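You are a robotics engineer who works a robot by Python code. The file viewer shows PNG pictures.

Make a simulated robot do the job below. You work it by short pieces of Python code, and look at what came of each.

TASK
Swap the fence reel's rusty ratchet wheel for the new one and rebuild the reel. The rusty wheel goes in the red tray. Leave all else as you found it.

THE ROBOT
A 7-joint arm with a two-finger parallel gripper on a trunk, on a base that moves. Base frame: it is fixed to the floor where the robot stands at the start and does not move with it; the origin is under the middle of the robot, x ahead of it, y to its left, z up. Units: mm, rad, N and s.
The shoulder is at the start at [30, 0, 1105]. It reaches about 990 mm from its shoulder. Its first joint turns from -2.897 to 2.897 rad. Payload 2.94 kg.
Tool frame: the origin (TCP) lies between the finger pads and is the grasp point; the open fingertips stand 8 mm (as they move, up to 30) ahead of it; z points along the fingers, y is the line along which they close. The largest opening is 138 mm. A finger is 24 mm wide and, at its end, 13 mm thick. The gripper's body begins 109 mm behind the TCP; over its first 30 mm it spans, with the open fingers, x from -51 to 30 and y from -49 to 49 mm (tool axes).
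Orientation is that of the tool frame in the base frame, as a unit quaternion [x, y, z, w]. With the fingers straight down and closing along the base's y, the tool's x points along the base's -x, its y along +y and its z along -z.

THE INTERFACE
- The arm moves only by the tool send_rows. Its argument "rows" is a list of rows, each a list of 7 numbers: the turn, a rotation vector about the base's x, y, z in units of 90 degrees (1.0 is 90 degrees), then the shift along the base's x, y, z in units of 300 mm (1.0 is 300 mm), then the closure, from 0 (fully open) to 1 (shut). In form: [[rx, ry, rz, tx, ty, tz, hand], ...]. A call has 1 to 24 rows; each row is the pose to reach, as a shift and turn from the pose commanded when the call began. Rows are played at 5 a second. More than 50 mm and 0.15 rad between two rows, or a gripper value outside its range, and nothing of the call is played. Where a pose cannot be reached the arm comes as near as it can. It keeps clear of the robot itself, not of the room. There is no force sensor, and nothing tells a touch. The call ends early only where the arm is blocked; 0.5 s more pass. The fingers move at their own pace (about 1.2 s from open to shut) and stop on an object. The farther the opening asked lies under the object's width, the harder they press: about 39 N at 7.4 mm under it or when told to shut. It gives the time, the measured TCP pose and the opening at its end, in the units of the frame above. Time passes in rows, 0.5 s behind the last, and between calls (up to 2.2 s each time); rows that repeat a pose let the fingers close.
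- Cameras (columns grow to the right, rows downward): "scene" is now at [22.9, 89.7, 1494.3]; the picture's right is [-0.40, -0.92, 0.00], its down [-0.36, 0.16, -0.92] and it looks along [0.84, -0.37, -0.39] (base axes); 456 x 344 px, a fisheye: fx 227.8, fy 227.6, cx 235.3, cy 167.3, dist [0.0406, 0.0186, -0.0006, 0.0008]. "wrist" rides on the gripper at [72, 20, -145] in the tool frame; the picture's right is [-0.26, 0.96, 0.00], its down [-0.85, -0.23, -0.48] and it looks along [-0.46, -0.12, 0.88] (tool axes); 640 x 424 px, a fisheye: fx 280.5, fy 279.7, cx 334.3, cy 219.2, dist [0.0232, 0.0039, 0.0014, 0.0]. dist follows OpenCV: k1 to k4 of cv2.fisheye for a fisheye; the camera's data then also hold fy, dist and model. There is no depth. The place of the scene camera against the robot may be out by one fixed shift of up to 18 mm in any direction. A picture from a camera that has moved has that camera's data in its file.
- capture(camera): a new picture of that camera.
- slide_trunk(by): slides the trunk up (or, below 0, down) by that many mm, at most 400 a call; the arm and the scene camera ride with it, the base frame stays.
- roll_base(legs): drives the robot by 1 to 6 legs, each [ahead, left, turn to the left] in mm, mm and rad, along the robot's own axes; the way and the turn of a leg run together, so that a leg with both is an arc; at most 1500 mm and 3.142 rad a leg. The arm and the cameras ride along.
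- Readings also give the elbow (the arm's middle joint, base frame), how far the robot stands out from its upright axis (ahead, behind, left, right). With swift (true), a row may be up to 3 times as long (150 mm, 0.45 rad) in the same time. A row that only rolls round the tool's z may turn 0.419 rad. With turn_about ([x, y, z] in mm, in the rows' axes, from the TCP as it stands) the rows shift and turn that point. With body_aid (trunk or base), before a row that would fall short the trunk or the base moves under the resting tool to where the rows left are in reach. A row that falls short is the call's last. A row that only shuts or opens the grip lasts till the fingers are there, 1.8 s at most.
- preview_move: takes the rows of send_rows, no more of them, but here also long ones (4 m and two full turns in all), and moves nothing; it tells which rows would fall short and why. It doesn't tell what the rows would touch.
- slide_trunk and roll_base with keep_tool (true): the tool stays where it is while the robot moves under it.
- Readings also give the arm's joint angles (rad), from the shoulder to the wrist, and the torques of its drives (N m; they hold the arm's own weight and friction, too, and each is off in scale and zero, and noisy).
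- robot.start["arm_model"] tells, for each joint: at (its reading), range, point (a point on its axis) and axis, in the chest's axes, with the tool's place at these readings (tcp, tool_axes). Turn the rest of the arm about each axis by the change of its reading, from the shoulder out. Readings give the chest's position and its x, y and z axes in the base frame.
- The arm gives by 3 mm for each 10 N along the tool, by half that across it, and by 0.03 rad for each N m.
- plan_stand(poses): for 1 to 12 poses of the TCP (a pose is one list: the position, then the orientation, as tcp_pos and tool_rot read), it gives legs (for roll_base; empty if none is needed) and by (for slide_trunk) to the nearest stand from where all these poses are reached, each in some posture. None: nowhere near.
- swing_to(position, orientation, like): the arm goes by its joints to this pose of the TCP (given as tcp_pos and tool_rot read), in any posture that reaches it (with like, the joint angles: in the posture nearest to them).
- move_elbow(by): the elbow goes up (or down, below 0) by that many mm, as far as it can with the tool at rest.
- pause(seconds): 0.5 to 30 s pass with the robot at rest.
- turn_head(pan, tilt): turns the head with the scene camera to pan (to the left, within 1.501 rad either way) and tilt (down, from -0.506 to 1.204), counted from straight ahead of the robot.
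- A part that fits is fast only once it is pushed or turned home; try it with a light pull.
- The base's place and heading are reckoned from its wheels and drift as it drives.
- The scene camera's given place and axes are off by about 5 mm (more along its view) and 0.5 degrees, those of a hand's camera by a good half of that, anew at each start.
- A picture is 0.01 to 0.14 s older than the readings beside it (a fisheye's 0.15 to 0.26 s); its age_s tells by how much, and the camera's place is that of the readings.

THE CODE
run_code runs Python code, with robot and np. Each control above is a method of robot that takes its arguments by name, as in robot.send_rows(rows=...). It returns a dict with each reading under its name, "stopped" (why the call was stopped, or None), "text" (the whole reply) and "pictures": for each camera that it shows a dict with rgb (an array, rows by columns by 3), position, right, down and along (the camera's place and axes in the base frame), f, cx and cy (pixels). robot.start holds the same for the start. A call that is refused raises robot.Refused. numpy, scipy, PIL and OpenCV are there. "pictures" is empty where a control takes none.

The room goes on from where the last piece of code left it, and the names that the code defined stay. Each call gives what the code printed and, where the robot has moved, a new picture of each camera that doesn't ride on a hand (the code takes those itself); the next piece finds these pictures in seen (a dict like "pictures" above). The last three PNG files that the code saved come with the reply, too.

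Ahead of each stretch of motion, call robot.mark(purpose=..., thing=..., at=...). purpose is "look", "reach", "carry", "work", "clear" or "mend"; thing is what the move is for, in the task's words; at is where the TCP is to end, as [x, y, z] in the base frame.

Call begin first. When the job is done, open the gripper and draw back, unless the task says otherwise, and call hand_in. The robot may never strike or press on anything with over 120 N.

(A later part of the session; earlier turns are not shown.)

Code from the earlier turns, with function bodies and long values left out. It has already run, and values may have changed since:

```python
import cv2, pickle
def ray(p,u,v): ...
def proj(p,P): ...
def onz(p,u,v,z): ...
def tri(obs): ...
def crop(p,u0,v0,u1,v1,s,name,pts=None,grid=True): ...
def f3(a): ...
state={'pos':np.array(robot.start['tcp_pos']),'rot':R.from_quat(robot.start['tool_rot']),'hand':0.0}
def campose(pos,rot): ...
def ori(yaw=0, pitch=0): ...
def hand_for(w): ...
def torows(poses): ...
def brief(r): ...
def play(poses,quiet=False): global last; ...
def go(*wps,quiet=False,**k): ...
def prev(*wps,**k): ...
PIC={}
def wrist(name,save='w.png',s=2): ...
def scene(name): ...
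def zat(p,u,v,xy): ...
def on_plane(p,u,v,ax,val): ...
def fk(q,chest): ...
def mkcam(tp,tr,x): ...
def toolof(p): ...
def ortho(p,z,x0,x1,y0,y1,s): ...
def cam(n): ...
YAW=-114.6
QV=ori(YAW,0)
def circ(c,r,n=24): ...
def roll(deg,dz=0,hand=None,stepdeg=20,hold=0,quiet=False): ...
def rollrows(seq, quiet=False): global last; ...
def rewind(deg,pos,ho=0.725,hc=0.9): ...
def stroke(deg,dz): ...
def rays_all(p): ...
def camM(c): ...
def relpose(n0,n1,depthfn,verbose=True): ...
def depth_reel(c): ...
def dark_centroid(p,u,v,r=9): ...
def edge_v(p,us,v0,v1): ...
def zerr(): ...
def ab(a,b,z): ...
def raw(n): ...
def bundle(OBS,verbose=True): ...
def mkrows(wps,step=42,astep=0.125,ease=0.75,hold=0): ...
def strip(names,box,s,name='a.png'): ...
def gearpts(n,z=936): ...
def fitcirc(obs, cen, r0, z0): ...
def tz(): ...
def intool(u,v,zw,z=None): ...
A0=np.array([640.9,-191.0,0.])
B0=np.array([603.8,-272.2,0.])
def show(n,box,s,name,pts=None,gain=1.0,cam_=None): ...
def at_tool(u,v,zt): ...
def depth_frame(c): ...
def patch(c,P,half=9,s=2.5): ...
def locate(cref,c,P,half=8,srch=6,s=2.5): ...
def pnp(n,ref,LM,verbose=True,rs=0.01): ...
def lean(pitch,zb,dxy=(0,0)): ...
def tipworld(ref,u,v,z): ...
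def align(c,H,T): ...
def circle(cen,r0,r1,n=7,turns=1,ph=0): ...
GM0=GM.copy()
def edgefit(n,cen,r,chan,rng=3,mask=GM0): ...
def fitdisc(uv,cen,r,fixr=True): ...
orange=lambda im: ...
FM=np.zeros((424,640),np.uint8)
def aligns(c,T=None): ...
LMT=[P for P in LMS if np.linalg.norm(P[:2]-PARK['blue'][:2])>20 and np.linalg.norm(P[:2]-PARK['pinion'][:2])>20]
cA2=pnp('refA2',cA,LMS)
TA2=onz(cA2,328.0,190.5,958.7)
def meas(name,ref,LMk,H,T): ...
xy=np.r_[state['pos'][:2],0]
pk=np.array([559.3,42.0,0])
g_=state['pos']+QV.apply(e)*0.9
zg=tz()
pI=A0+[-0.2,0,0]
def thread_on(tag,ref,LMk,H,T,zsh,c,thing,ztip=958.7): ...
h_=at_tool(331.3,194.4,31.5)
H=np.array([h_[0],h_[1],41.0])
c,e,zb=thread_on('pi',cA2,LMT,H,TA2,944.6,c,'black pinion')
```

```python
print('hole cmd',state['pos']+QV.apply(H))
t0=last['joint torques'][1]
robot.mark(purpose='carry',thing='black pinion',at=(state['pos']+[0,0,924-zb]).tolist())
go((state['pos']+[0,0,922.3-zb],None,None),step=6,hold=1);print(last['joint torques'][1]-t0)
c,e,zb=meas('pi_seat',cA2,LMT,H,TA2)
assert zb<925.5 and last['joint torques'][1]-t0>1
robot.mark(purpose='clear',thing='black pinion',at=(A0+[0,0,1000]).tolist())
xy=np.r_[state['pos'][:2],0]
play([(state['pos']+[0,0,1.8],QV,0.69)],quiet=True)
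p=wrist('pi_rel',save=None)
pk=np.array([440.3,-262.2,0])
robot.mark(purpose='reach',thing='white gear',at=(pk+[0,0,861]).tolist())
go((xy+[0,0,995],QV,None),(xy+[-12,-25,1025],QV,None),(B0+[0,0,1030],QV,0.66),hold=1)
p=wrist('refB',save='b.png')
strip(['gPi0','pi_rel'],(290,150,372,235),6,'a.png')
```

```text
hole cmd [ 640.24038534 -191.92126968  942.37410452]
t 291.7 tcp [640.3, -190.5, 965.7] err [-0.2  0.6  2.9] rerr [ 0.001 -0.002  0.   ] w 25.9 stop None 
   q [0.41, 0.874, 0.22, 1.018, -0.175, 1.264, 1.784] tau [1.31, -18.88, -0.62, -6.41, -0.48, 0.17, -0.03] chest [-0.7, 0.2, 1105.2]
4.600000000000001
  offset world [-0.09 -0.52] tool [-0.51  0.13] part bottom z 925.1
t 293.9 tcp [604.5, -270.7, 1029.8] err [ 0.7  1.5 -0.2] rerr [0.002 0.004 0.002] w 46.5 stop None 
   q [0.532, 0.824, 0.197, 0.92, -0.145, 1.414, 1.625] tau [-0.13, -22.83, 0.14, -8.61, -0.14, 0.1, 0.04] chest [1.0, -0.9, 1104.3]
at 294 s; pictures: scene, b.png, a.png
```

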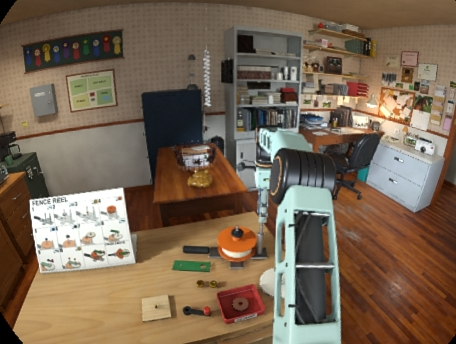

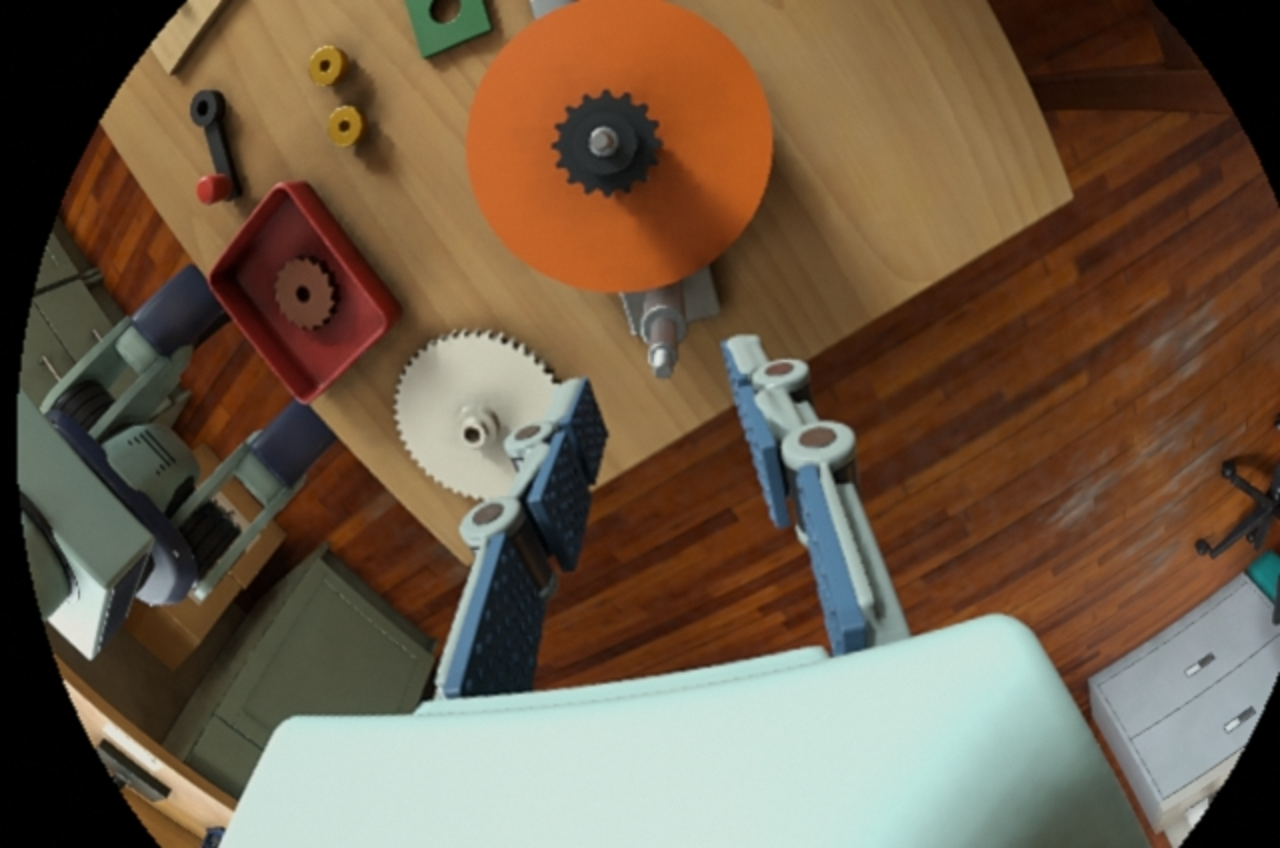

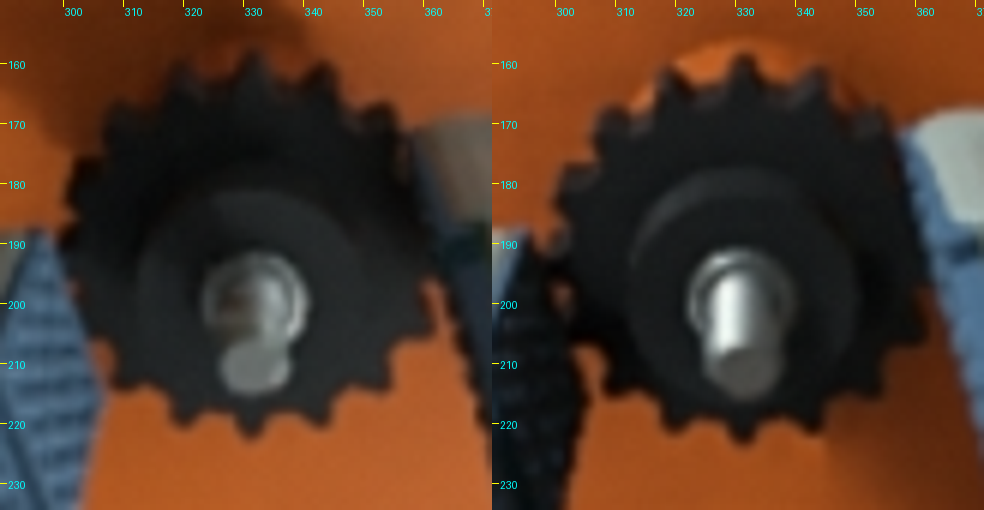

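```python
cB=pnp('refB',cA2,LMT)
LMB=[onz(cB,u,v,z) for u,v,z in [(535.5,99,820),(211.5,28,825),(246,15,825),(162,32.5,833),(172,62.5,833),(102,53.5,833),(105.5,94,852),(146,91,848),(104.5,140,848),(152,201,848),(200,156,848),(151,146.5,831),(85.5,37,826),(303.5,72,933),(300.5,70.5,958.7)]]
TBg=np.array([603.9,-271.9,977.2])
show('refB',(310,140,355,200),16,'a.png',proj(cB,np.vstack([circ(TBg,3.3,12),circ(np.r_[TBg[:2],962],6,16),circ(np.r_[TBg[:2],923],10,16)])),1.3)
Pg=onz(cB,236.3,216.5,846);print(Pg.round(1))
pk=np.array([440.5,-262.5,0])
go((B0+[-45,3,1025],QV,None),(pk+[15,0,960],QV,0.66),(pk+[0,0,900],QV,0.66),(pk+[0,0,862.5],QV,0.66),hold=1)
p=wrist('rGe0',save='c.png');strip(['gear_rel','rGe0'],(290,150,372,235),6,'b.png')
```

```text
refB n 9 TCP [ 605.6 -270.9 1030.9] vs read [ 1.1 -0.2  1.1] tilt [ 0.0037 -0.0025] med 0.12
[ 437.5 -260.9  846. ]
t 295.9 tcp [440.8, -262.1, 861.9] err [ 0.3  0.4 -0.6] rerr [0.001 0.003 0.002] w 46.5 stop None 
   q [0.714, 0.625, 0.188, 1.822, -0.169, 0.714, 1.567] tau [0.39, -18.62, 0.41, -5.93, -0.06, -0.03, 0.0] chest [-0.1, 0.8, 1104.6]
at 296 s; pictures: scene, a.png, c.png, b.png
```

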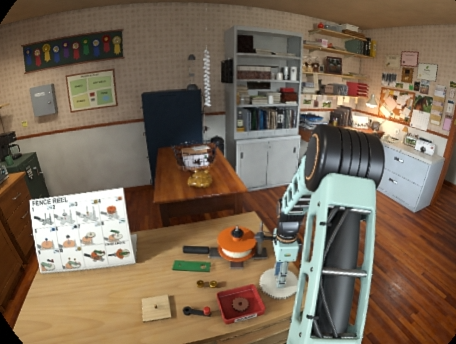

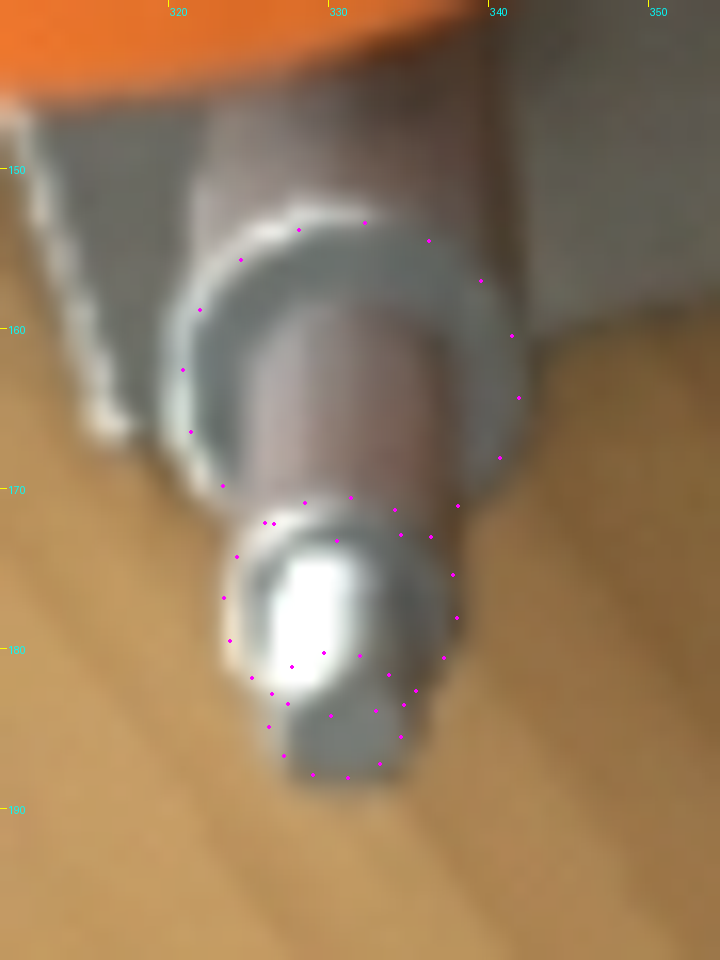

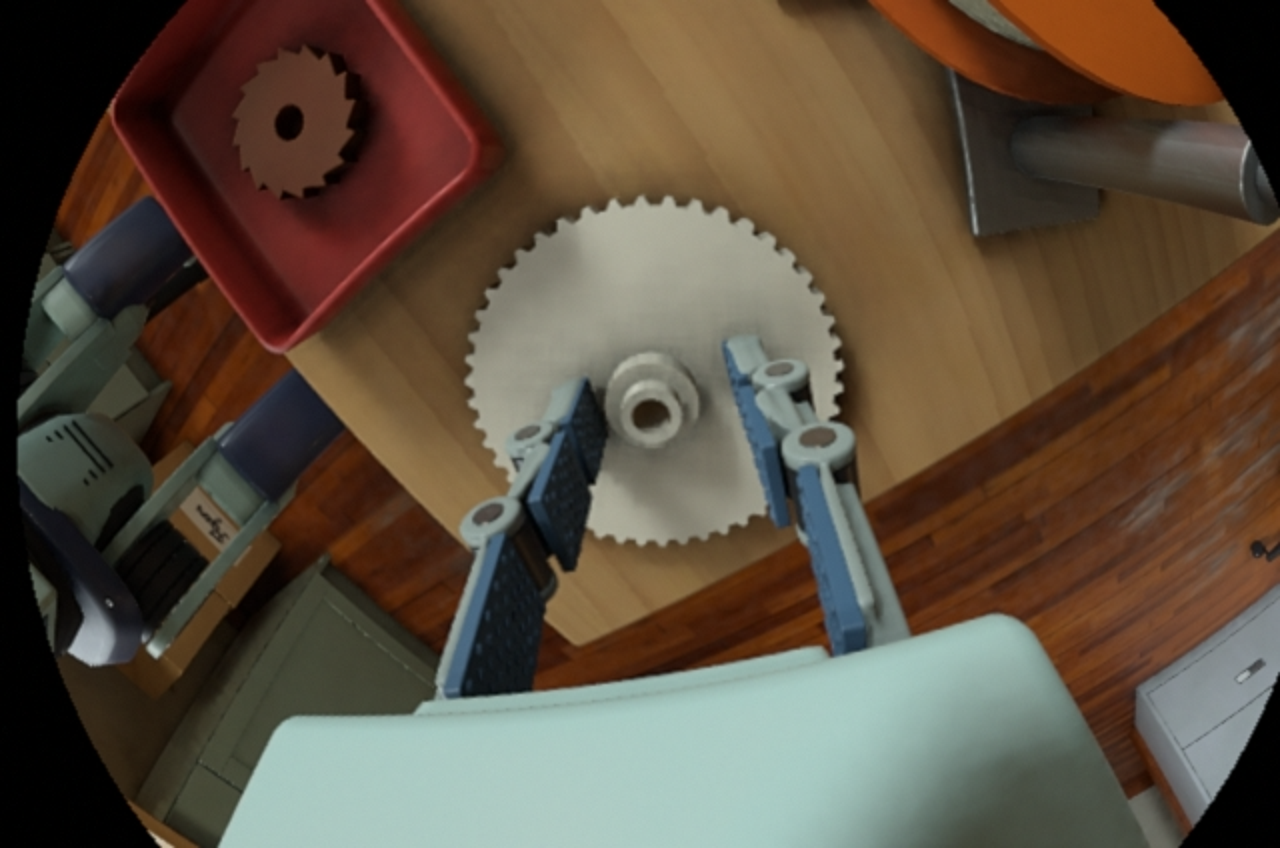

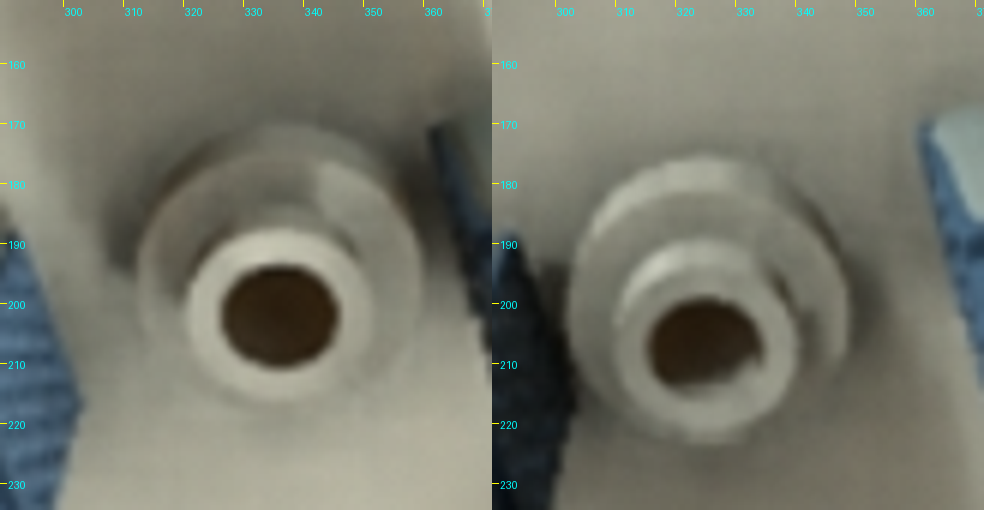

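```python
e=at_tool(325,207.5,15.5);e[2]=0;print(e.round(1))
g_=state['pos']+QV.apply(e)*0.9+[0,0,-0.7]
play([(g_,QV,0.66),(g_,QV,0.68),(g_,QV,0.68),(g_,QV,0.86)]);zg=tz();p=wrist('rGe',save=None)
def phase(c,cen,rad,N,white=True,mask=None):
    t=np.radians(np.arange(0,360,0.25));im=c['rgb'].astype(np.float32)
    f=im[...,2] if white else im[...,0]
    best=None
    for r in rad:
        uv=proj(c,np.array(cen)+np.c_[r*np.cos(t),r*np.sin(t),0*t]).astype(np.float32)
        ok=(uv[:,1]>1)&(uv[:,1]<422)&(FM[uv[:,1].astype(int).clip(0,423),uv[:,0].astype(int).clip(0,639)]==0)
        if mask is not None: ok&=mask(np.degrees(t))
        s=cv2.remap(f,uv[None,:,0],uv[None,:,1],cv2.INTER_LINEAR)[0]*(1 if white else -1)
        s=s-np.convolve(np.tile(s,3),np.ones(int(1440/N))/int(1440/N),'same')[1440:2880]
        z=(s*np.exp(1j*N*t))[ok].mean()
        if best is None or abs(z)>abs(best[0]): best=(z,r)
    return round(np.degrees(np.angle(best[0]))/N,2),round(abs(best[0]),1),best[1]
cg=cam('pGe');cen=onz(cg,330.3,193.3,977.2);cen[2]=932.5
ph0=phase(cg,cen,np.arange(64,71,0.5),48);print('gear original',ph0)
cp=cam('pPi');cen=onz(cp,335.2,189,958.7);cen[2]=933;print('pinion original',phase(cp,cen,np.arange(19,24,0.5),16,False))
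cen=onz(cB,300.5,70.5,958.7);cen[2]=933;print('pinion now',phase(cB,cen,np.arange(19,24,0.5),16,False))
cr_=cam('rGe');cen=onz(cr_,330.6,203,zg-15.5);cen[2]=zg-32;print('gear now',phase(cr_,cen,np.arange(64,71,0.5),48))
show('rGe',(295,165,365,235),12,'a.png')
```

```text
[-2.1 -4.3  0. ]
t 297.3 tcp [437.1, -261.7, 861.5] err [ 0.9  0.9 -0.3] rerr [0.001 0.003 0.002] w 32.2 stop None 
   q [0.721, 0.618, 0.188, 1.834, -0.168, 0.707, 1.56] tau [0.1, -17.96, 0.7, -6.56, 0.01, 0.1, -0.03] chest [0.0, 0.8, 1104.6]
gear original (np.float64(0.36), np.float64(23.6), np.float64(67.5))
pinion original (np.float64(3.03), np.float64(12.4), np.float64(21.5))
pinion now (np.float64(5.06), np.float64(16.4), np.float64(22.0))
gear now (np.float64(0.49), np.float64(25.5), np.float64(66.5))
at 297 s; pictures: scene, a.png
```

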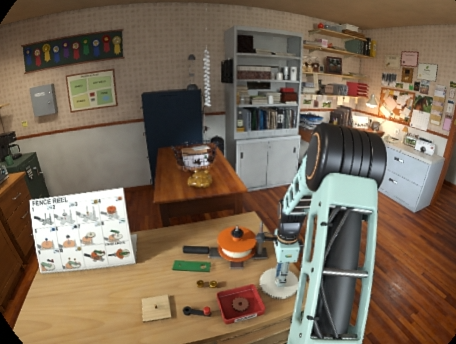

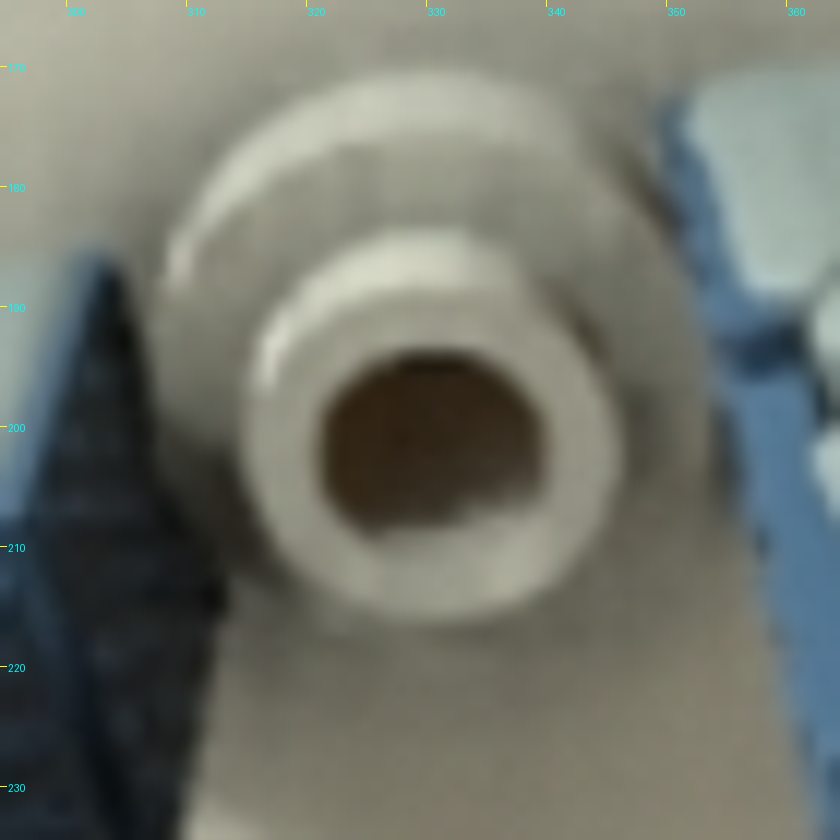

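```python
TB=onz(cB,331.0,185.0,977.2);TBs=onz(cB,331.0,177.7,962.3);print(TB,TBs);TB=np.r_[(TB[:2]+TBs[:2])/2,977.2]
h_=at_tool(330.6,202.4,zg-846);print(h_.round(2),zg);H=np.array([h_[0],h_[1],zg-820.2])
QG=ori(YAW-0.6,0);BIAS=np.array([-0.55,-0.9,0])
pI=TB+BIAS-QG.apply(H);pI[2]=0;print(pI)
robot.mark(purpose='carry',thing='white gear',at=(pI+[0,0,964]).tolist())
go((g_+[0,0,45],QV,None),(g_+[25,-2,150],QG,None),(pI+[-40,3,1042],QG,None),(pI+[0,0,1034],QG,None),(pI+[0,0,1025],QG,None),hold=1)
p=wrist('ge_up',save='b.png')
GM=GM0.copy();cv2.ellipse(GM,(332,181),(97,92),0,0,360,1,-1)
c=pnp('ge_up',cB,LMB);e,zb=align(c,H,TB)
```

```text
[ 603.76999556 -272.63221679  977.2       ] [ 603.97570757 -272.05981234  962.3       ]
[ 0.44  0.17 15.69] 861.6856670208008
[ 602.98310861 -273.56972262    0.        ]
t 299.6 tcp [605.2, -274.4, 1024.8] err [ 2.2 -0.8 -0.2] rerr [0.    0.    0.003] w 32.2 stop None 
   q [0.536, 0.822, 0.199, 0.941, -0.148, 1.391, 1.635] tau [0.81, -24.28, 0.55, -8.73, -0.05, 0.05, -0.04] chest [0.2, 0.8, 1104.8]
ge_up n 14 TCP [ 605.2 -271.6 1025. ] vs read [-0.   2.8  0.2] tilt [0.0041 0.0021] med 0.07
  offset world [-1.46 -1.  ] tool [-1.53 -0.89] part bottom z 983.5
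at 300 s; pictures: scene, b.png
```

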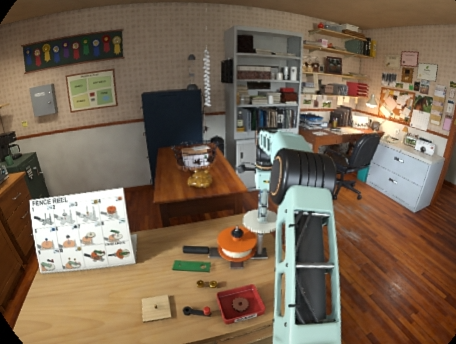

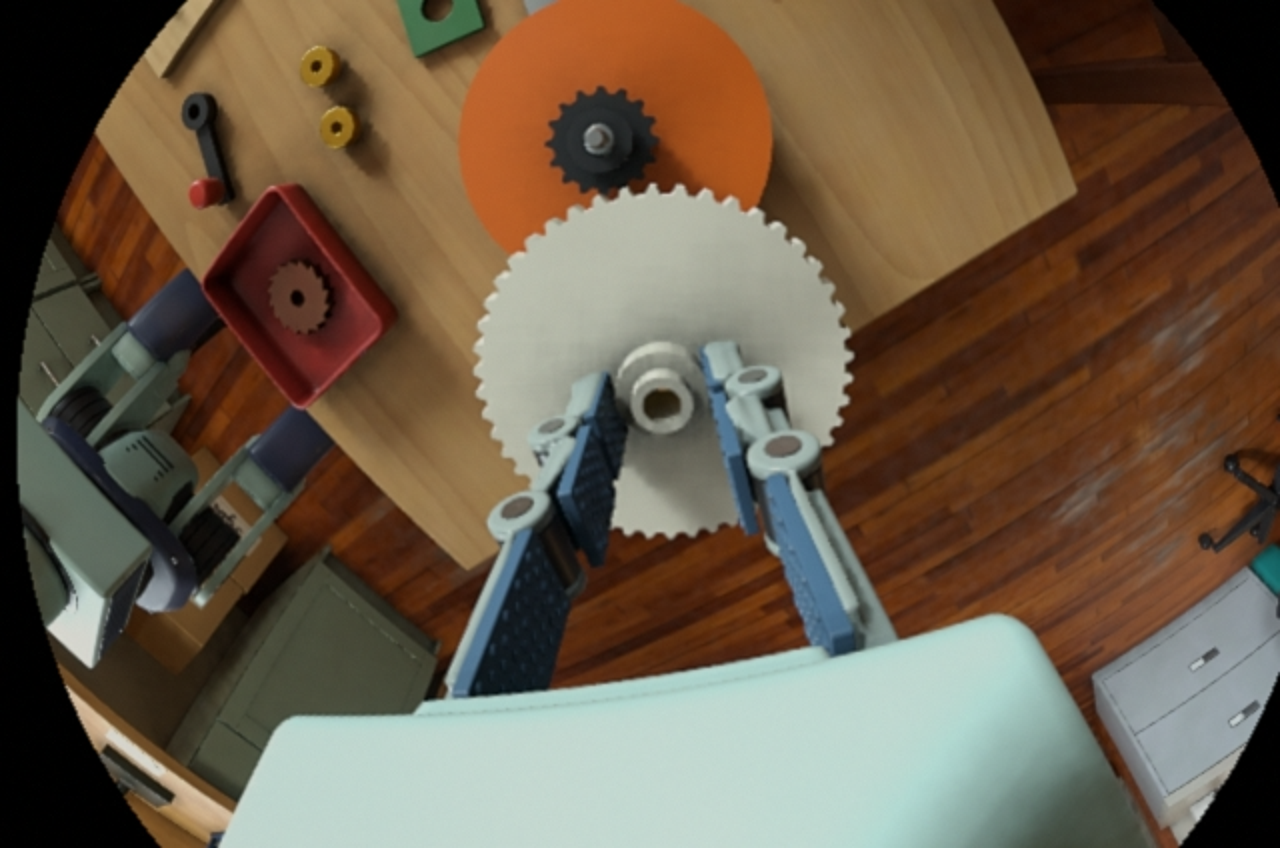

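```python
import inspect
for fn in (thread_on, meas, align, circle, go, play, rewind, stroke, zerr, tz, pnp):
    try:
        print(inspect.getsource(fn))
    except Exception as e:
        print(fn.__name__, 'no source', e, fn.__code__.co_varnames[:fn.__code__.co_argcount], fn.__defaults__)
print(state, H, TB)
print({k:v for k,v in last.items() if k not in ('pictures','text')})
wrist('ge_chk',save=True)
```

```text
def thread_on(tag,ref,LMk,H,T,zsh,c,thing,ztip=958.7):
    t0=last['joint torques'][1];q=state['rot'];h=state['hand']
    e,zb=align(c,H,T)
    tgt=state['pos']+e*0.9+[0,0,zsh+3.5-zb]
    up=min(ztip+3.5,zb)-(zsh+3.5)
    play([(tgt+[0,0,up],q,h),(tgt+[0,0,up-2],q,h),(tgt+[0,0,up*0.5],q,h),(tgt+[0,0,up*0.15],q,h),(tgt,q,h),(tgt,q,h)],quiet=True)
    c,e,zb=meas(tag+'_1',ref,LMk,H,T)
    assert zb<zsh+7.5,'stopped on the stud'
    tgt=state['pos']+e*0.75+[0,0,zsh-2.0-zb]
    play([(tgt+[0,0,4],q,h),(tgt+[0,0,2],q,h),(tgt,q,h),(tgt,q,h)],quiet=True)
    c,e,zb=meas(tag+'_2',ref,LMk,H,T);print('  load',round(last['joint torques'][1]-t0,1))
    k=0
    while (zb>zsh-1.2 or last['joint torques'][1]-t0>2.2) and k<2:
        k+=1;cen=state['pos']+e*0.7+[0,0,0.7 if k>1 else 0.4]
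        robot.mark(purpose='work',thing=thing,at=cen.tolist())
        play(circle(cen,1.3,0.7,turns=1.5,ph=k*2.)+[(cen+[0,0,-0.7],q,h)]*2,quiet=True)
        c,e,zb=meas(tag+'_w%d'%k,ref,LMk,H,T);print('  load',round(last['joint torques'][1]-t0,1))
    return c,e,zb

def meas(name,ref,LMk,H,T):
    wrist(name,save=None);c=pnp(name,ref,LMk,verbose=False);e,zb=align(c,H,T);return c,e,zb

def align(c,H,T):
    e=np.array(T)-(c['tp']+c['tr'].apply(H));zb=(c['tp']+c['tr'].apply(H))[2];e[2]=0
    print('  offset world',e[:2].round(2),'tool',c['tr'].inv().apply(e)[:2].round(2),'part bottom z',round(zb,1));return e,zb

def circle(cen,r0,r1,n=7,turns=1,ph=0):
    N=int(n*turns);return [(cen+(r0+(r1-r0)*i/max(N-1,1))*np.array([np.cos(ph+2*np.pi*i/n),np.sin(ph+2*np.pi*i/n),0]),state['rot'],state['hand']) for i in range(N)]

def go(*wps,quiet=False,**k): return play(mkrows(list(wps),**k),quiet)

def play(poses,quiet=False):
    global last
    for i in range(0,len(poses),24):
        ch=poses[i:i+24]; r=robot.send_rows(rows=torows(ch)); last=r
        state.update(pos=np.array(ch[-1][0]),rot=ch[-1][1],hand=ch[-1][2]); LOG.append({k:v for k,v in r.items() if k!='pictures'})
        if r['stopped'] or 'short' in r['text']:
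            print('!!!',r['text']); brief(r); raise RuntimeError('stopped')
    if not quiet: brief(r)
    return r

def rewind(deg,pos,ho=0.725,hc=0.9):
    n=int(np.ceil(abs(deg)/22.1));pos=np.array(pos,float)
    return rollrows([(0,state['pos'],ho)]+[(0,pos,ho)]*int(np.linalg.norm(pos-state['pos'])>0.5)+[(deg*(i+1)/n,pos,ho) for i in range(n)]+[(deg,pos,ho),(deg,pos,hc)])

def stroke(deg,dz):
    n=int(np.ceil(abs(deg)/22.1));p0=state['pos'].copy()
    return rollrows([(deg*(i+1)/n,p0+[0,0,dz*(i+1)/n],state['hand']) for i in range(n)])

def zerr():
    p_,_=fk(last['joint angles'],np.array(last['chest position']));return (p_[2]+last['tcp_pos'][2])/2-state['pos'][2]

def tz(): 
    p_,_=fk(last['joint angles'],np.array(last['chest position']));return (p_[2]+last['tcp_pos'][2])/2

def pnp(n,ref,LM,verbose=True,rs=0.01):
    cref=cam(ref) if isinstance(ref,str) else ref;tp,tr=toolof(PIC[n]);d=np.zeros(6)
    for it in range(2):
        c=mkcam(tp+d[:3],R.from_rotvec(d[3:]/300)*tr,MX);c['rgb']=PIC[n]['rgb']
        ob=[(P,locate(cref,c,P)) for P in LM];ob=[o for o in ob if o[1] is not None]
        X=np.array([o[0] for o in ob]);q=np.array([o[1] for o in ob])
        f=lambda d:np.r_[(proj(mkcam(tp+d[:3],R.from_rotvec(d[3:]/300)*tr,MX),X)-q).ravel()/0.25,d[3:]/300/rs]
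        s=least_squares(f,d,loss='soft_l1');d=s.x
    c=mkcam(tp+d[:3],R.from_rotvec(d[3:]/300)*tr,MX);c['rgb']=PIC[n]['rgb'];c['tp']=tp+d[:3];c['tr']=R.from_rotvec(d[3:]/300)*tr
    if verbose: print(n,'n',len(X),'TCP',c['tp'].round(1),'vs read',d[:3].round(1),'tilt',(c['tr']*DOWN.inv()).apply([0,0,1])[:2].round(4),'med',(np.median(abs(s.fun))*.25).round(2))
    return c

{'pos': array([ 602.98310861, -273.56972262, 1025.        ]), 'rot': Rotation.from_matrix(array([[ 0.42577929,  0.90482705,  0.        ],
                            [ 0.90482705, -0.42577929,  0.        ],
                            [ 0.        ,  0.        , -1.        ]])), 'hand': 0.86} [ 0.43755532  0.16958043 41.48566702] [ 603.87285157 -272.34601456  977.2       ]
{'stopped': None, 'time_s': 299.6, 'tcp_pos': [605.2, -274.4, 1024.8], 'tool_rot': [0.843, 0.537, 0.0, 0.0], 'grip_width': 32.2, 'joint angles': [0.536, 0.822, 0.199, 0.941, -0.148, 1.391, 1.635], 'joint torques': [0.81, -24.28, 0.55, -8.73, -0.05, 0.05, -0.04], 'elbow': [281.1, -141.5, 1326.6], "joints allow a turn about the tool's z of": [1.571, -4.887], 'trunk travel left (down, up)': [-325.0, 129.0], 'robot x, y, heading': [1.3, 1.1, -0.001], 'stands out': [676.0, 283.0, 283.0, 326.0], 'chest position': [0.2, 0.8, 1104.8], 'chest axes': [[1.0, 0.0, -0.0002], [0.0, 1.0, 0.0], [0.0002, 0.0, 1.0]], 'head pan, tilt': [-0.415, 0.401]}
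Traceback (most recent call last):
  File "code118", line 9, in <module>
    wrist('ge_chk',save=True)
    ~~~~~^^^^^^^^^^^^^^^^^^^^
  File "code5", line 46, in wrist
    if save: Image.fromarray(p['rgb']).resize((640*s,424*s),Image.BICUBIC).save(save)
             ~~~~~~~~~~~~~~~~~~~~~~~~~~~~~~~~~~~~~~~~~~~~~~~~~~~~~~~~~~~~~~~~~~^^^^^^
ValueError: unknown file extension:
at 300 s; pictures: none, as the robot has not moved
```

```python
wrist('ge_chk',save='ge_chk.png')
c=pnp('ge_chk',cB,LMB); e,zb=align(c,H,TB)
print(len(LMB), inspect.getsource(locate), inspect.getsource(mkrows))
```

```text
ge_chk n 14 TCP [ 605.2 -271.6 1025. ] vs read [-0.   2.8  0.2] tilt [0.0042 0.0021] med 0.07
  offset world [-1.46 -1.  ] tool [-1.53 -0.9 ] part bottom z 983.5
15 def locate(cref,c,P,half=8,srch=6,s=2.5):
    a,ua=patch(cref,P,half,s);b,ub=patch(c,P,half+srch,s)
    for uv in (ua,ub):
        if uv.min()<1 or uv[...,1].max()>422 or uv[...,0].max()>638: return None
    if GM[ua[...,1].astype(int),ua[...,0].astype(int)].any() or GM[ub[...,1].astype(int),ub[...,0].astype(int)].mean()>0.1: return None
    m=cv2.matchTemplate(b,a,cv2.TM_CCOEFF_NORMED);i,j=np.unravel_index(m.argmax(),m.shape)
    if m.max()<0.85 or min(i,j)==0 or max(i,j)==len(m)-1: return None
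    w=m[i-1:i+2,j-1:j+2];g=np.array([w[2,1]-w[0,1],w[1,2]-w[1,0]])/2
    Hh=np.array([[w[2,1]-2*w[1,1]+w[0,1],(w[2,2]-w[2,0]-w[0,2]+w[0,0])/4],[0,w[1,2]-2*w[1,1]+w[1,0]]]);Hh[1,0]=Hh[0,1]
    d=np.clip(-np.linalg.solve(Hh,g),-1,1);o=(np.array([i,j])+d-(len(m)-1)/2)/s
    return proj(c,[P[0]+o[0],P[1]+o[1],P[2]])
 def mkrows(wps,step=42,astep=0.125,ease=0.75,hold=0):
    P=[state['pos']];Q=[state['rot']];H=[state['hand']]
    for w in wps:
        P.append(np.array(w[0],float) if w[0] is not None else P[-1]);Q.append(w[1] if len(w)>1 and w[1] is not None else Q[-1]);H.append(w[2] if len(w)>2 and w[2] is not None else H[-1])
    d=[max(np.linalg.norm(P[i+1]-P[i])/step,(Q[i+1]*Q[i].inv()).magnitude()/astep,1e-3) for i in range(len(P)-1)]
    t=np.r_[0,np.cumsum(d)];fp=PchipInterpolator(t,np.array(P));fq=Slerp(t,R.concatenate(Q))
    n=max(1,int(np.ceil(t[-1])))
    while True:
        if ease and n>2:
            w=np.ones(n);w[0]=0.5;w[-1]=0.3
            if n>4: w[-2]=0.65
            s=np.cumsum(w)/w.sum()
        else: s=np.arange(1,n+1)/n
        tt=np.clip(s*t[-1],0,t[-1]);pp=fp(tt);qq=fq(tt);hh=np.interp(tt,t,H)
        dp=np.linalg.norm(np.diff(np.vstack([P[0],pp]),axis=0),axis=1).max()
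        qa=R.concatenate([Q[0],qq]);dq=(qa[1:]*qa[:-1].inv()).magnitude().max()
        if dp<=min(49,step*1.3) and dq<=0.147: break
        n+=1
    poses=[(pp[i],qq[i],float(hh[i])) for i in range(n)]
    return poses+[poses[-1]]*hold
at 300 s; pictures: ge_chk.png
```

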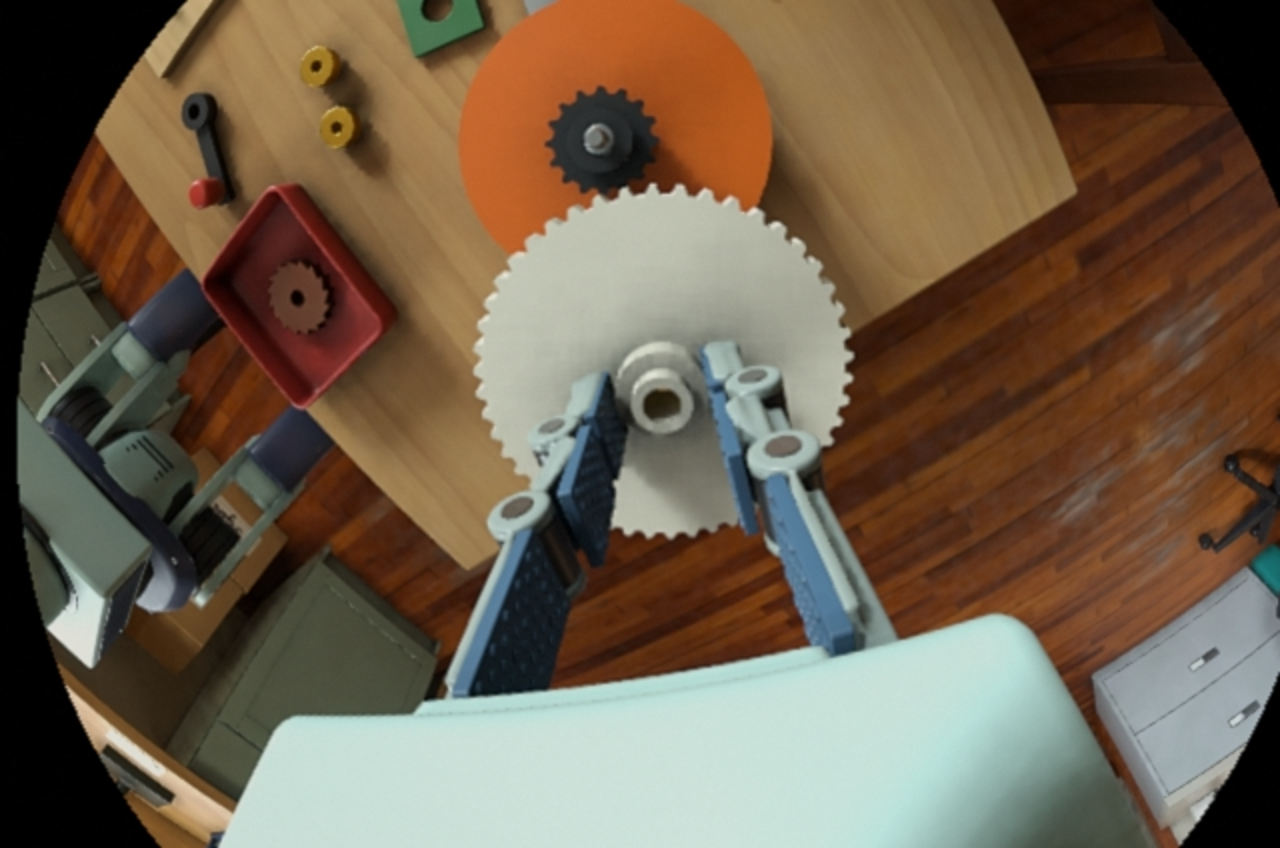

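```python
robot.mark(purpose='carry',thing='white gear',at=[602.3,-274.1,1002.0])
c2=dict(c); c2['tp']=c['tp']+e*0.42   # only about half of the offset is to be corrected
c,e,zb=thread_on('ge',cB,LMB,H,TB,963.0,c2,'white gear',ztip=977.2)
print(state['pos'],last['joint torques'],zerr())
wrist('ge_on',save='ge_on.png')
```

```text
offset world [-0.85 -0.58] tool [-0.89 -0.52] part bottom z 983.5
  offset world [0.31 0.79] tool [ 0.84 -0.06] part bottom z 969.1
  offset world [-0.07  0.49] tool [ 0.42 -0.27] part bottom z 966.3
  load 7.7
  offset world [0.02 0.32] tool [ 0.3  -0.12] part bottom z 966.1
  load 7.4
  offset world [ 0.29 -0.81] tool [-0.61  0.61] part bottom z 966.1
  load 9.1
[ 602.41895173 -272.93671037  999.63891704] [-0.92, -15.18, 0.97, -4.72, 0.42, -0.06, 0.0] 6.270418128502797
at 307 s; pictures: scene, ge_on.png
```

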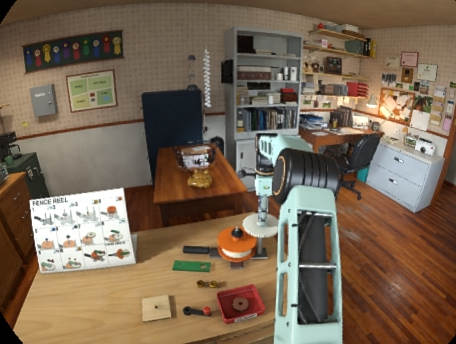

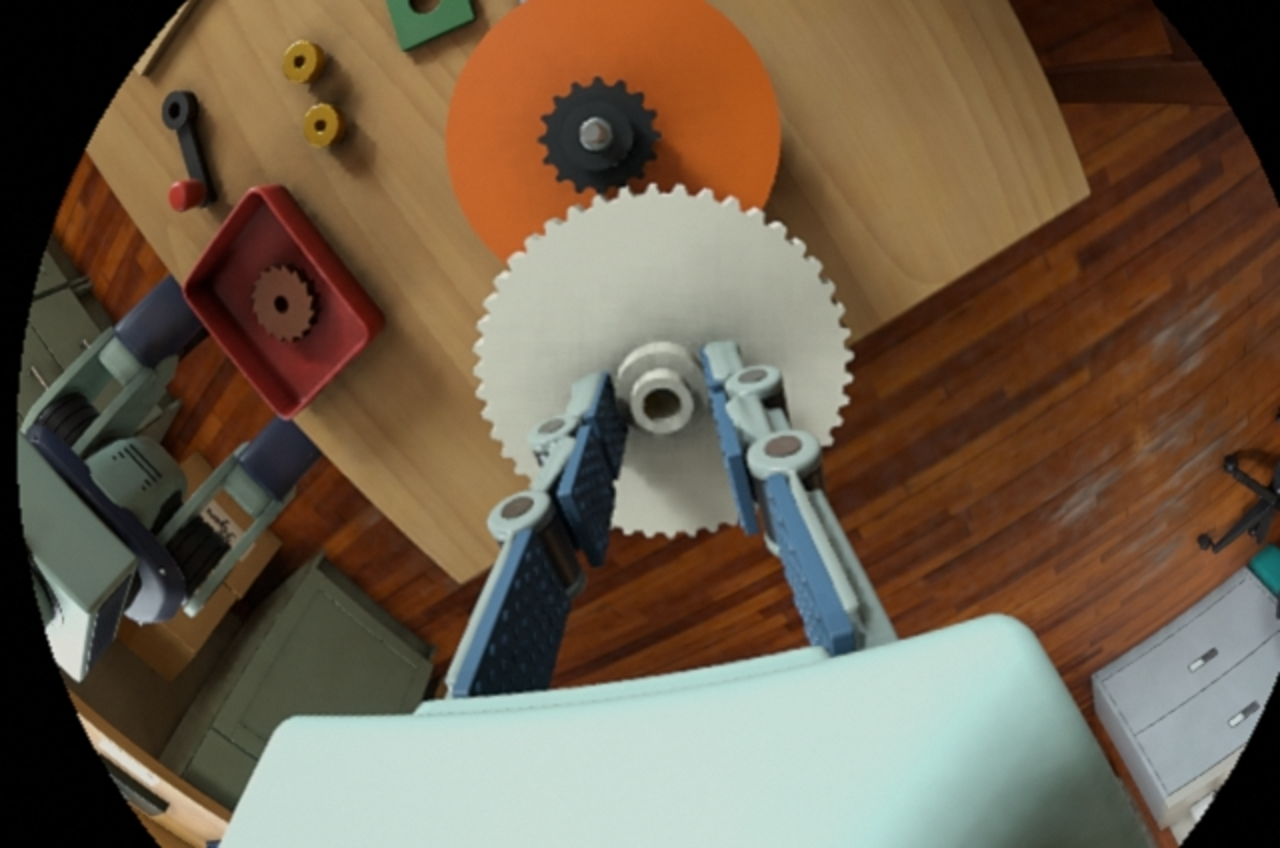

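```python
q=state['rot'];h=state['hand'];cen=np.array([602.5,-273.3,1004.6])
robot.mark(purpose='work',thing='white gear',at=cen.tolist())
play(circle(cen,1.6,0.7,turns=2,ph=0.5)+[(cen+[0,0,-0.7],q,h)]*2,quiet=True)
c,e,zb=meas('ge_w3',cB,LMB,H,TB);print(last['joint torques'],zerr())
show('ge_w3',(270,140,400,250),8,'z.png')
```

```text
offset world [-0.1  -0.21] tool [-0.23  0.  ] part bottom z 964.1
[0.78, -23.46, 0.53, -8.06, -0.11, 0.57, 0.04] 0.06761365997874691
at 310 s; pictures: scene, z.png
```

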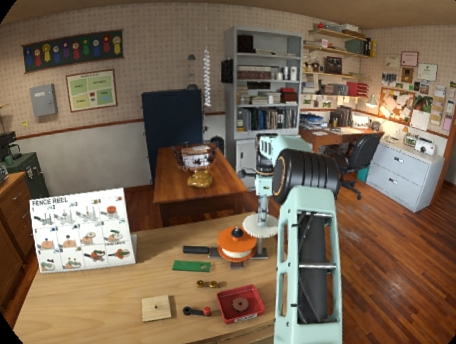

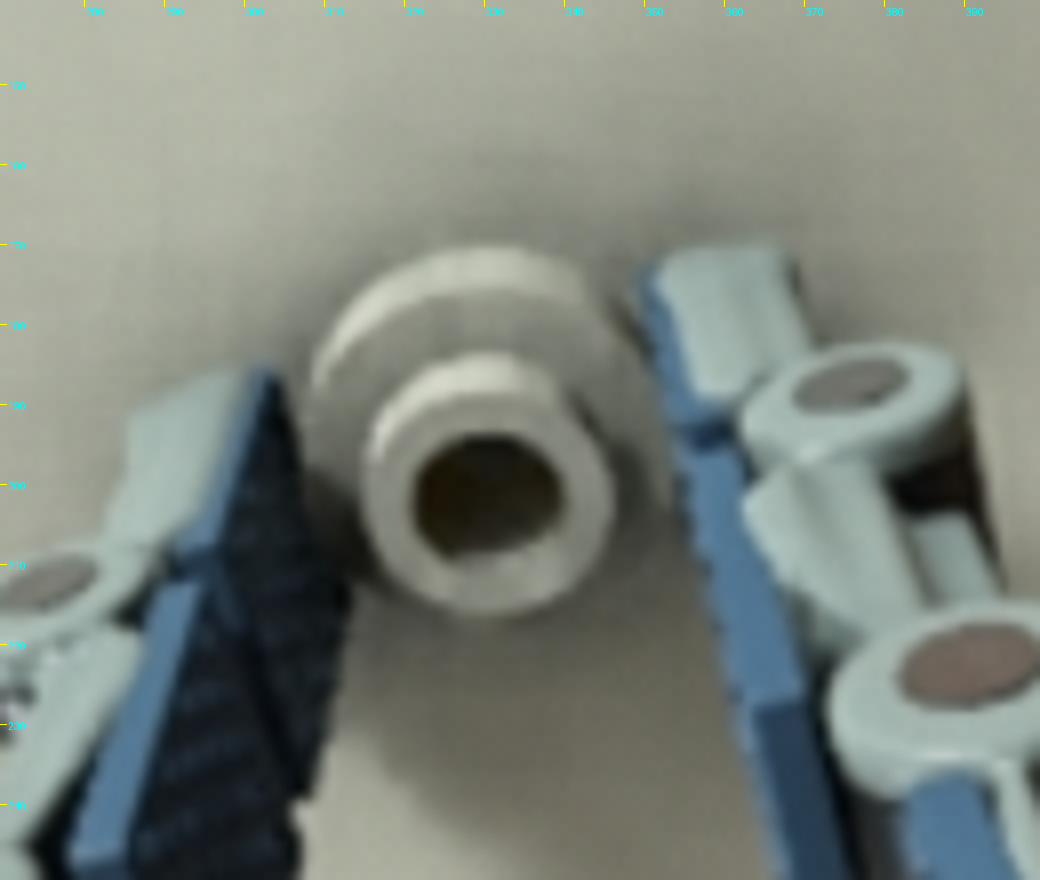

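```python
robot.mark(purpose='carry',thing='white gear',at=[602.5,-273.4,965.0])
p=np.array([602.5,-273.4,0])
play([(p+[0,0,z],q,h) for z in (1001,997,992,986,981,978,978)],quiet=True)
c,e,zb=meas('ge_d1',cB,LMB,H,TB);print(last['joint torques'],zerr())
show('ge_d1',(240,30,400,130),8,'z.png',gain=1.3)
```

```text
offset world [-0.25 -0.96] tool [-0.98  0.18] part bottom z 939.2
[0.31, -24.5, 0.73, -8.85, -0.03, 0.05, -0.01] -0.837306642816543
at 312 s; pictures: scene, z.png
```

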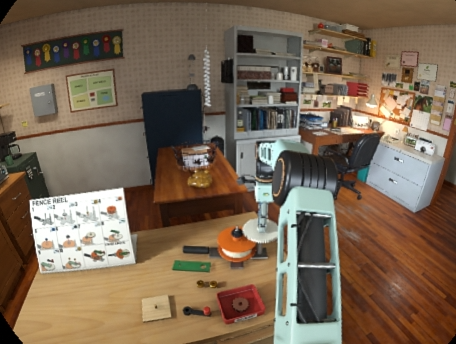

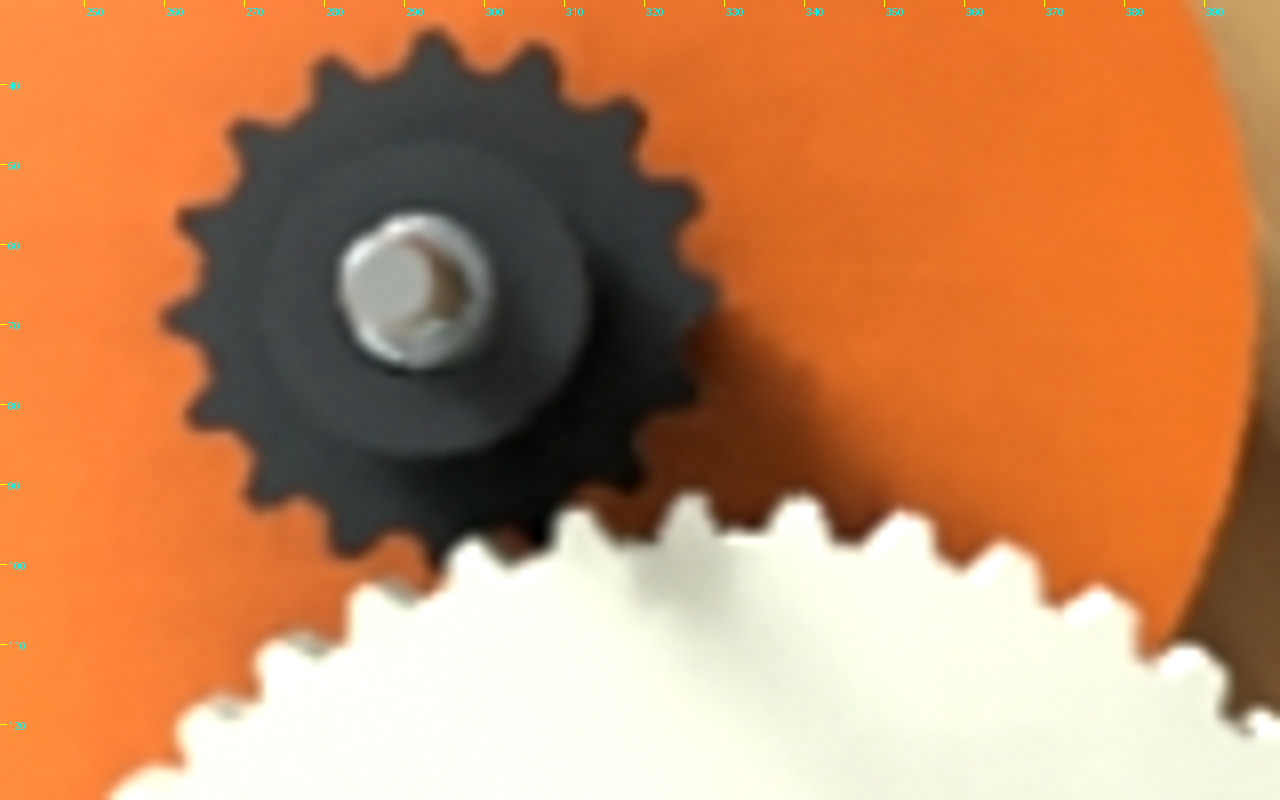

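```python
p=np.array([602.4,-273.7,0])
play([(p+[0,0,z],q,h) for z in (975.5,973,970,967,964.5,963.5,963.5)],quiet=True)
c,e,zb=meas('ge_d2',cB,LMB,H,TB);print(last['joint torques'],zerr(),tz())
show('ge_d2',(220,20,440,230),5,'z.png',gain=1.1)
```

```text
offset world [-0.3 -0.8] tool [-0.85  0.07] part bottom z 926.7
[-0.02, -19.78, 0.14, -6.79, -0.16, -0.02, 0.06] 3.3578789882570845 966.8578789882571
at 313 s; pictures: scene, z.png
```

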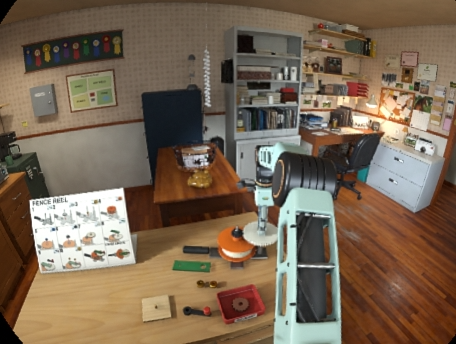

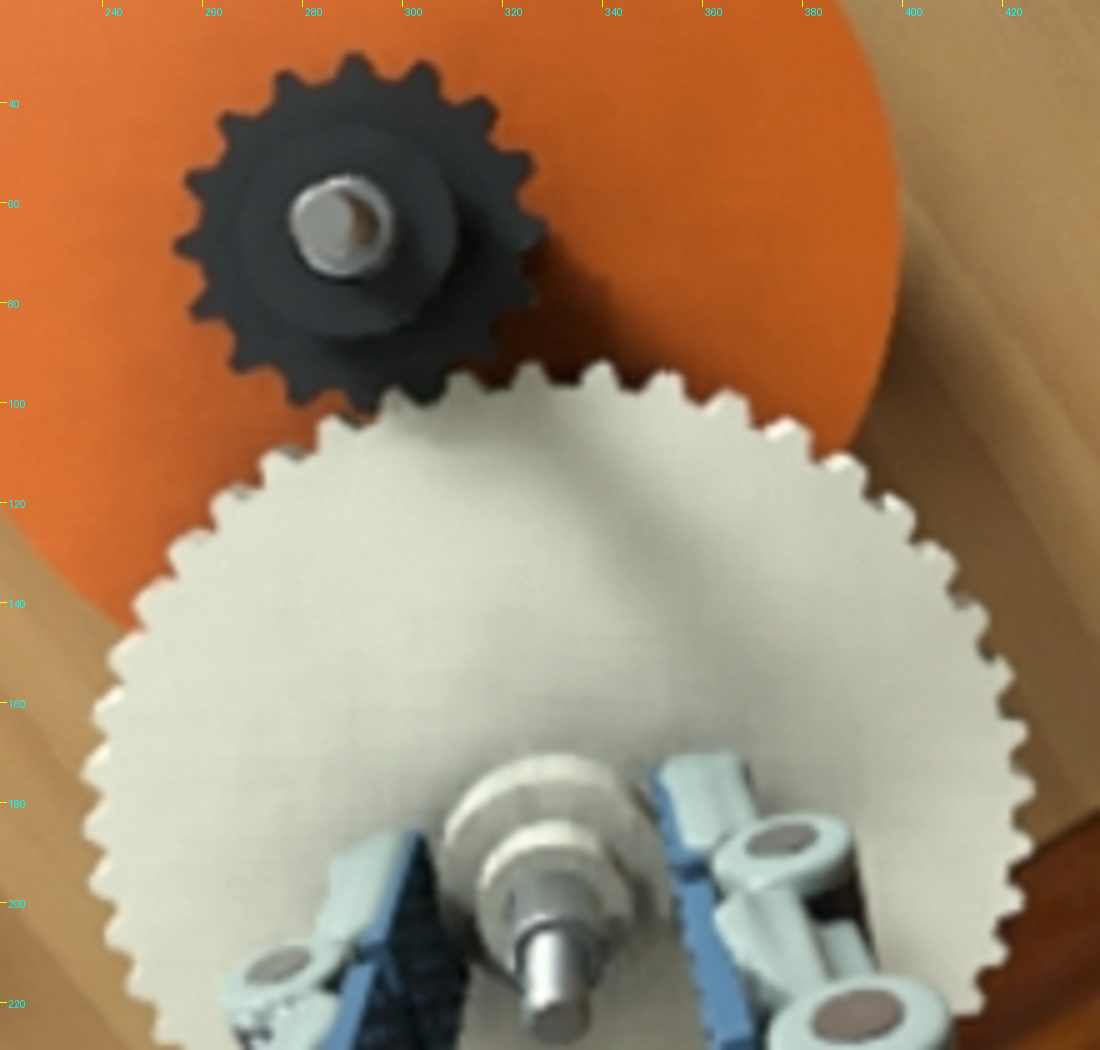

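```python
strip(['gGe1','ge_d2'],(250,20,400,240),4,'a.png')
strip(['gBr','gBr1','bridge_down'],(240,30,430,330),3,'b.png')
show('bridge_rel',(0,0,640,424),2,'c.png')
for n in ['gGe1','ge_d2','gBr','gBr1','bridge_up','bridge_down','bridge_rel']: 
    tp,tr=toolof(PIC[n]);print(n,tp.round(1),np.degrees(np.arctan2(*tr.apply([-1,0,0])[[1,0]])).round(2))
```

```text
gGe1 [ 604.2 -271.9  976.3] 65.38
ge_d2 [ 603.7 -272.8  966.6] -115.14
gBr [ 623.2 -231.3  971.4] 65.2
gBr1 [ 623.9 -233.   978.6] 65.22
bridge_up [ 623.3 -230.7 1017.7] 65.26
bridge_down [638.4  -2.1 849.6] 65.23
bridge_rel [638.2  -1.3 849.2] 65.24
at 313 s; pictures: a.png, b.png, c.png
```

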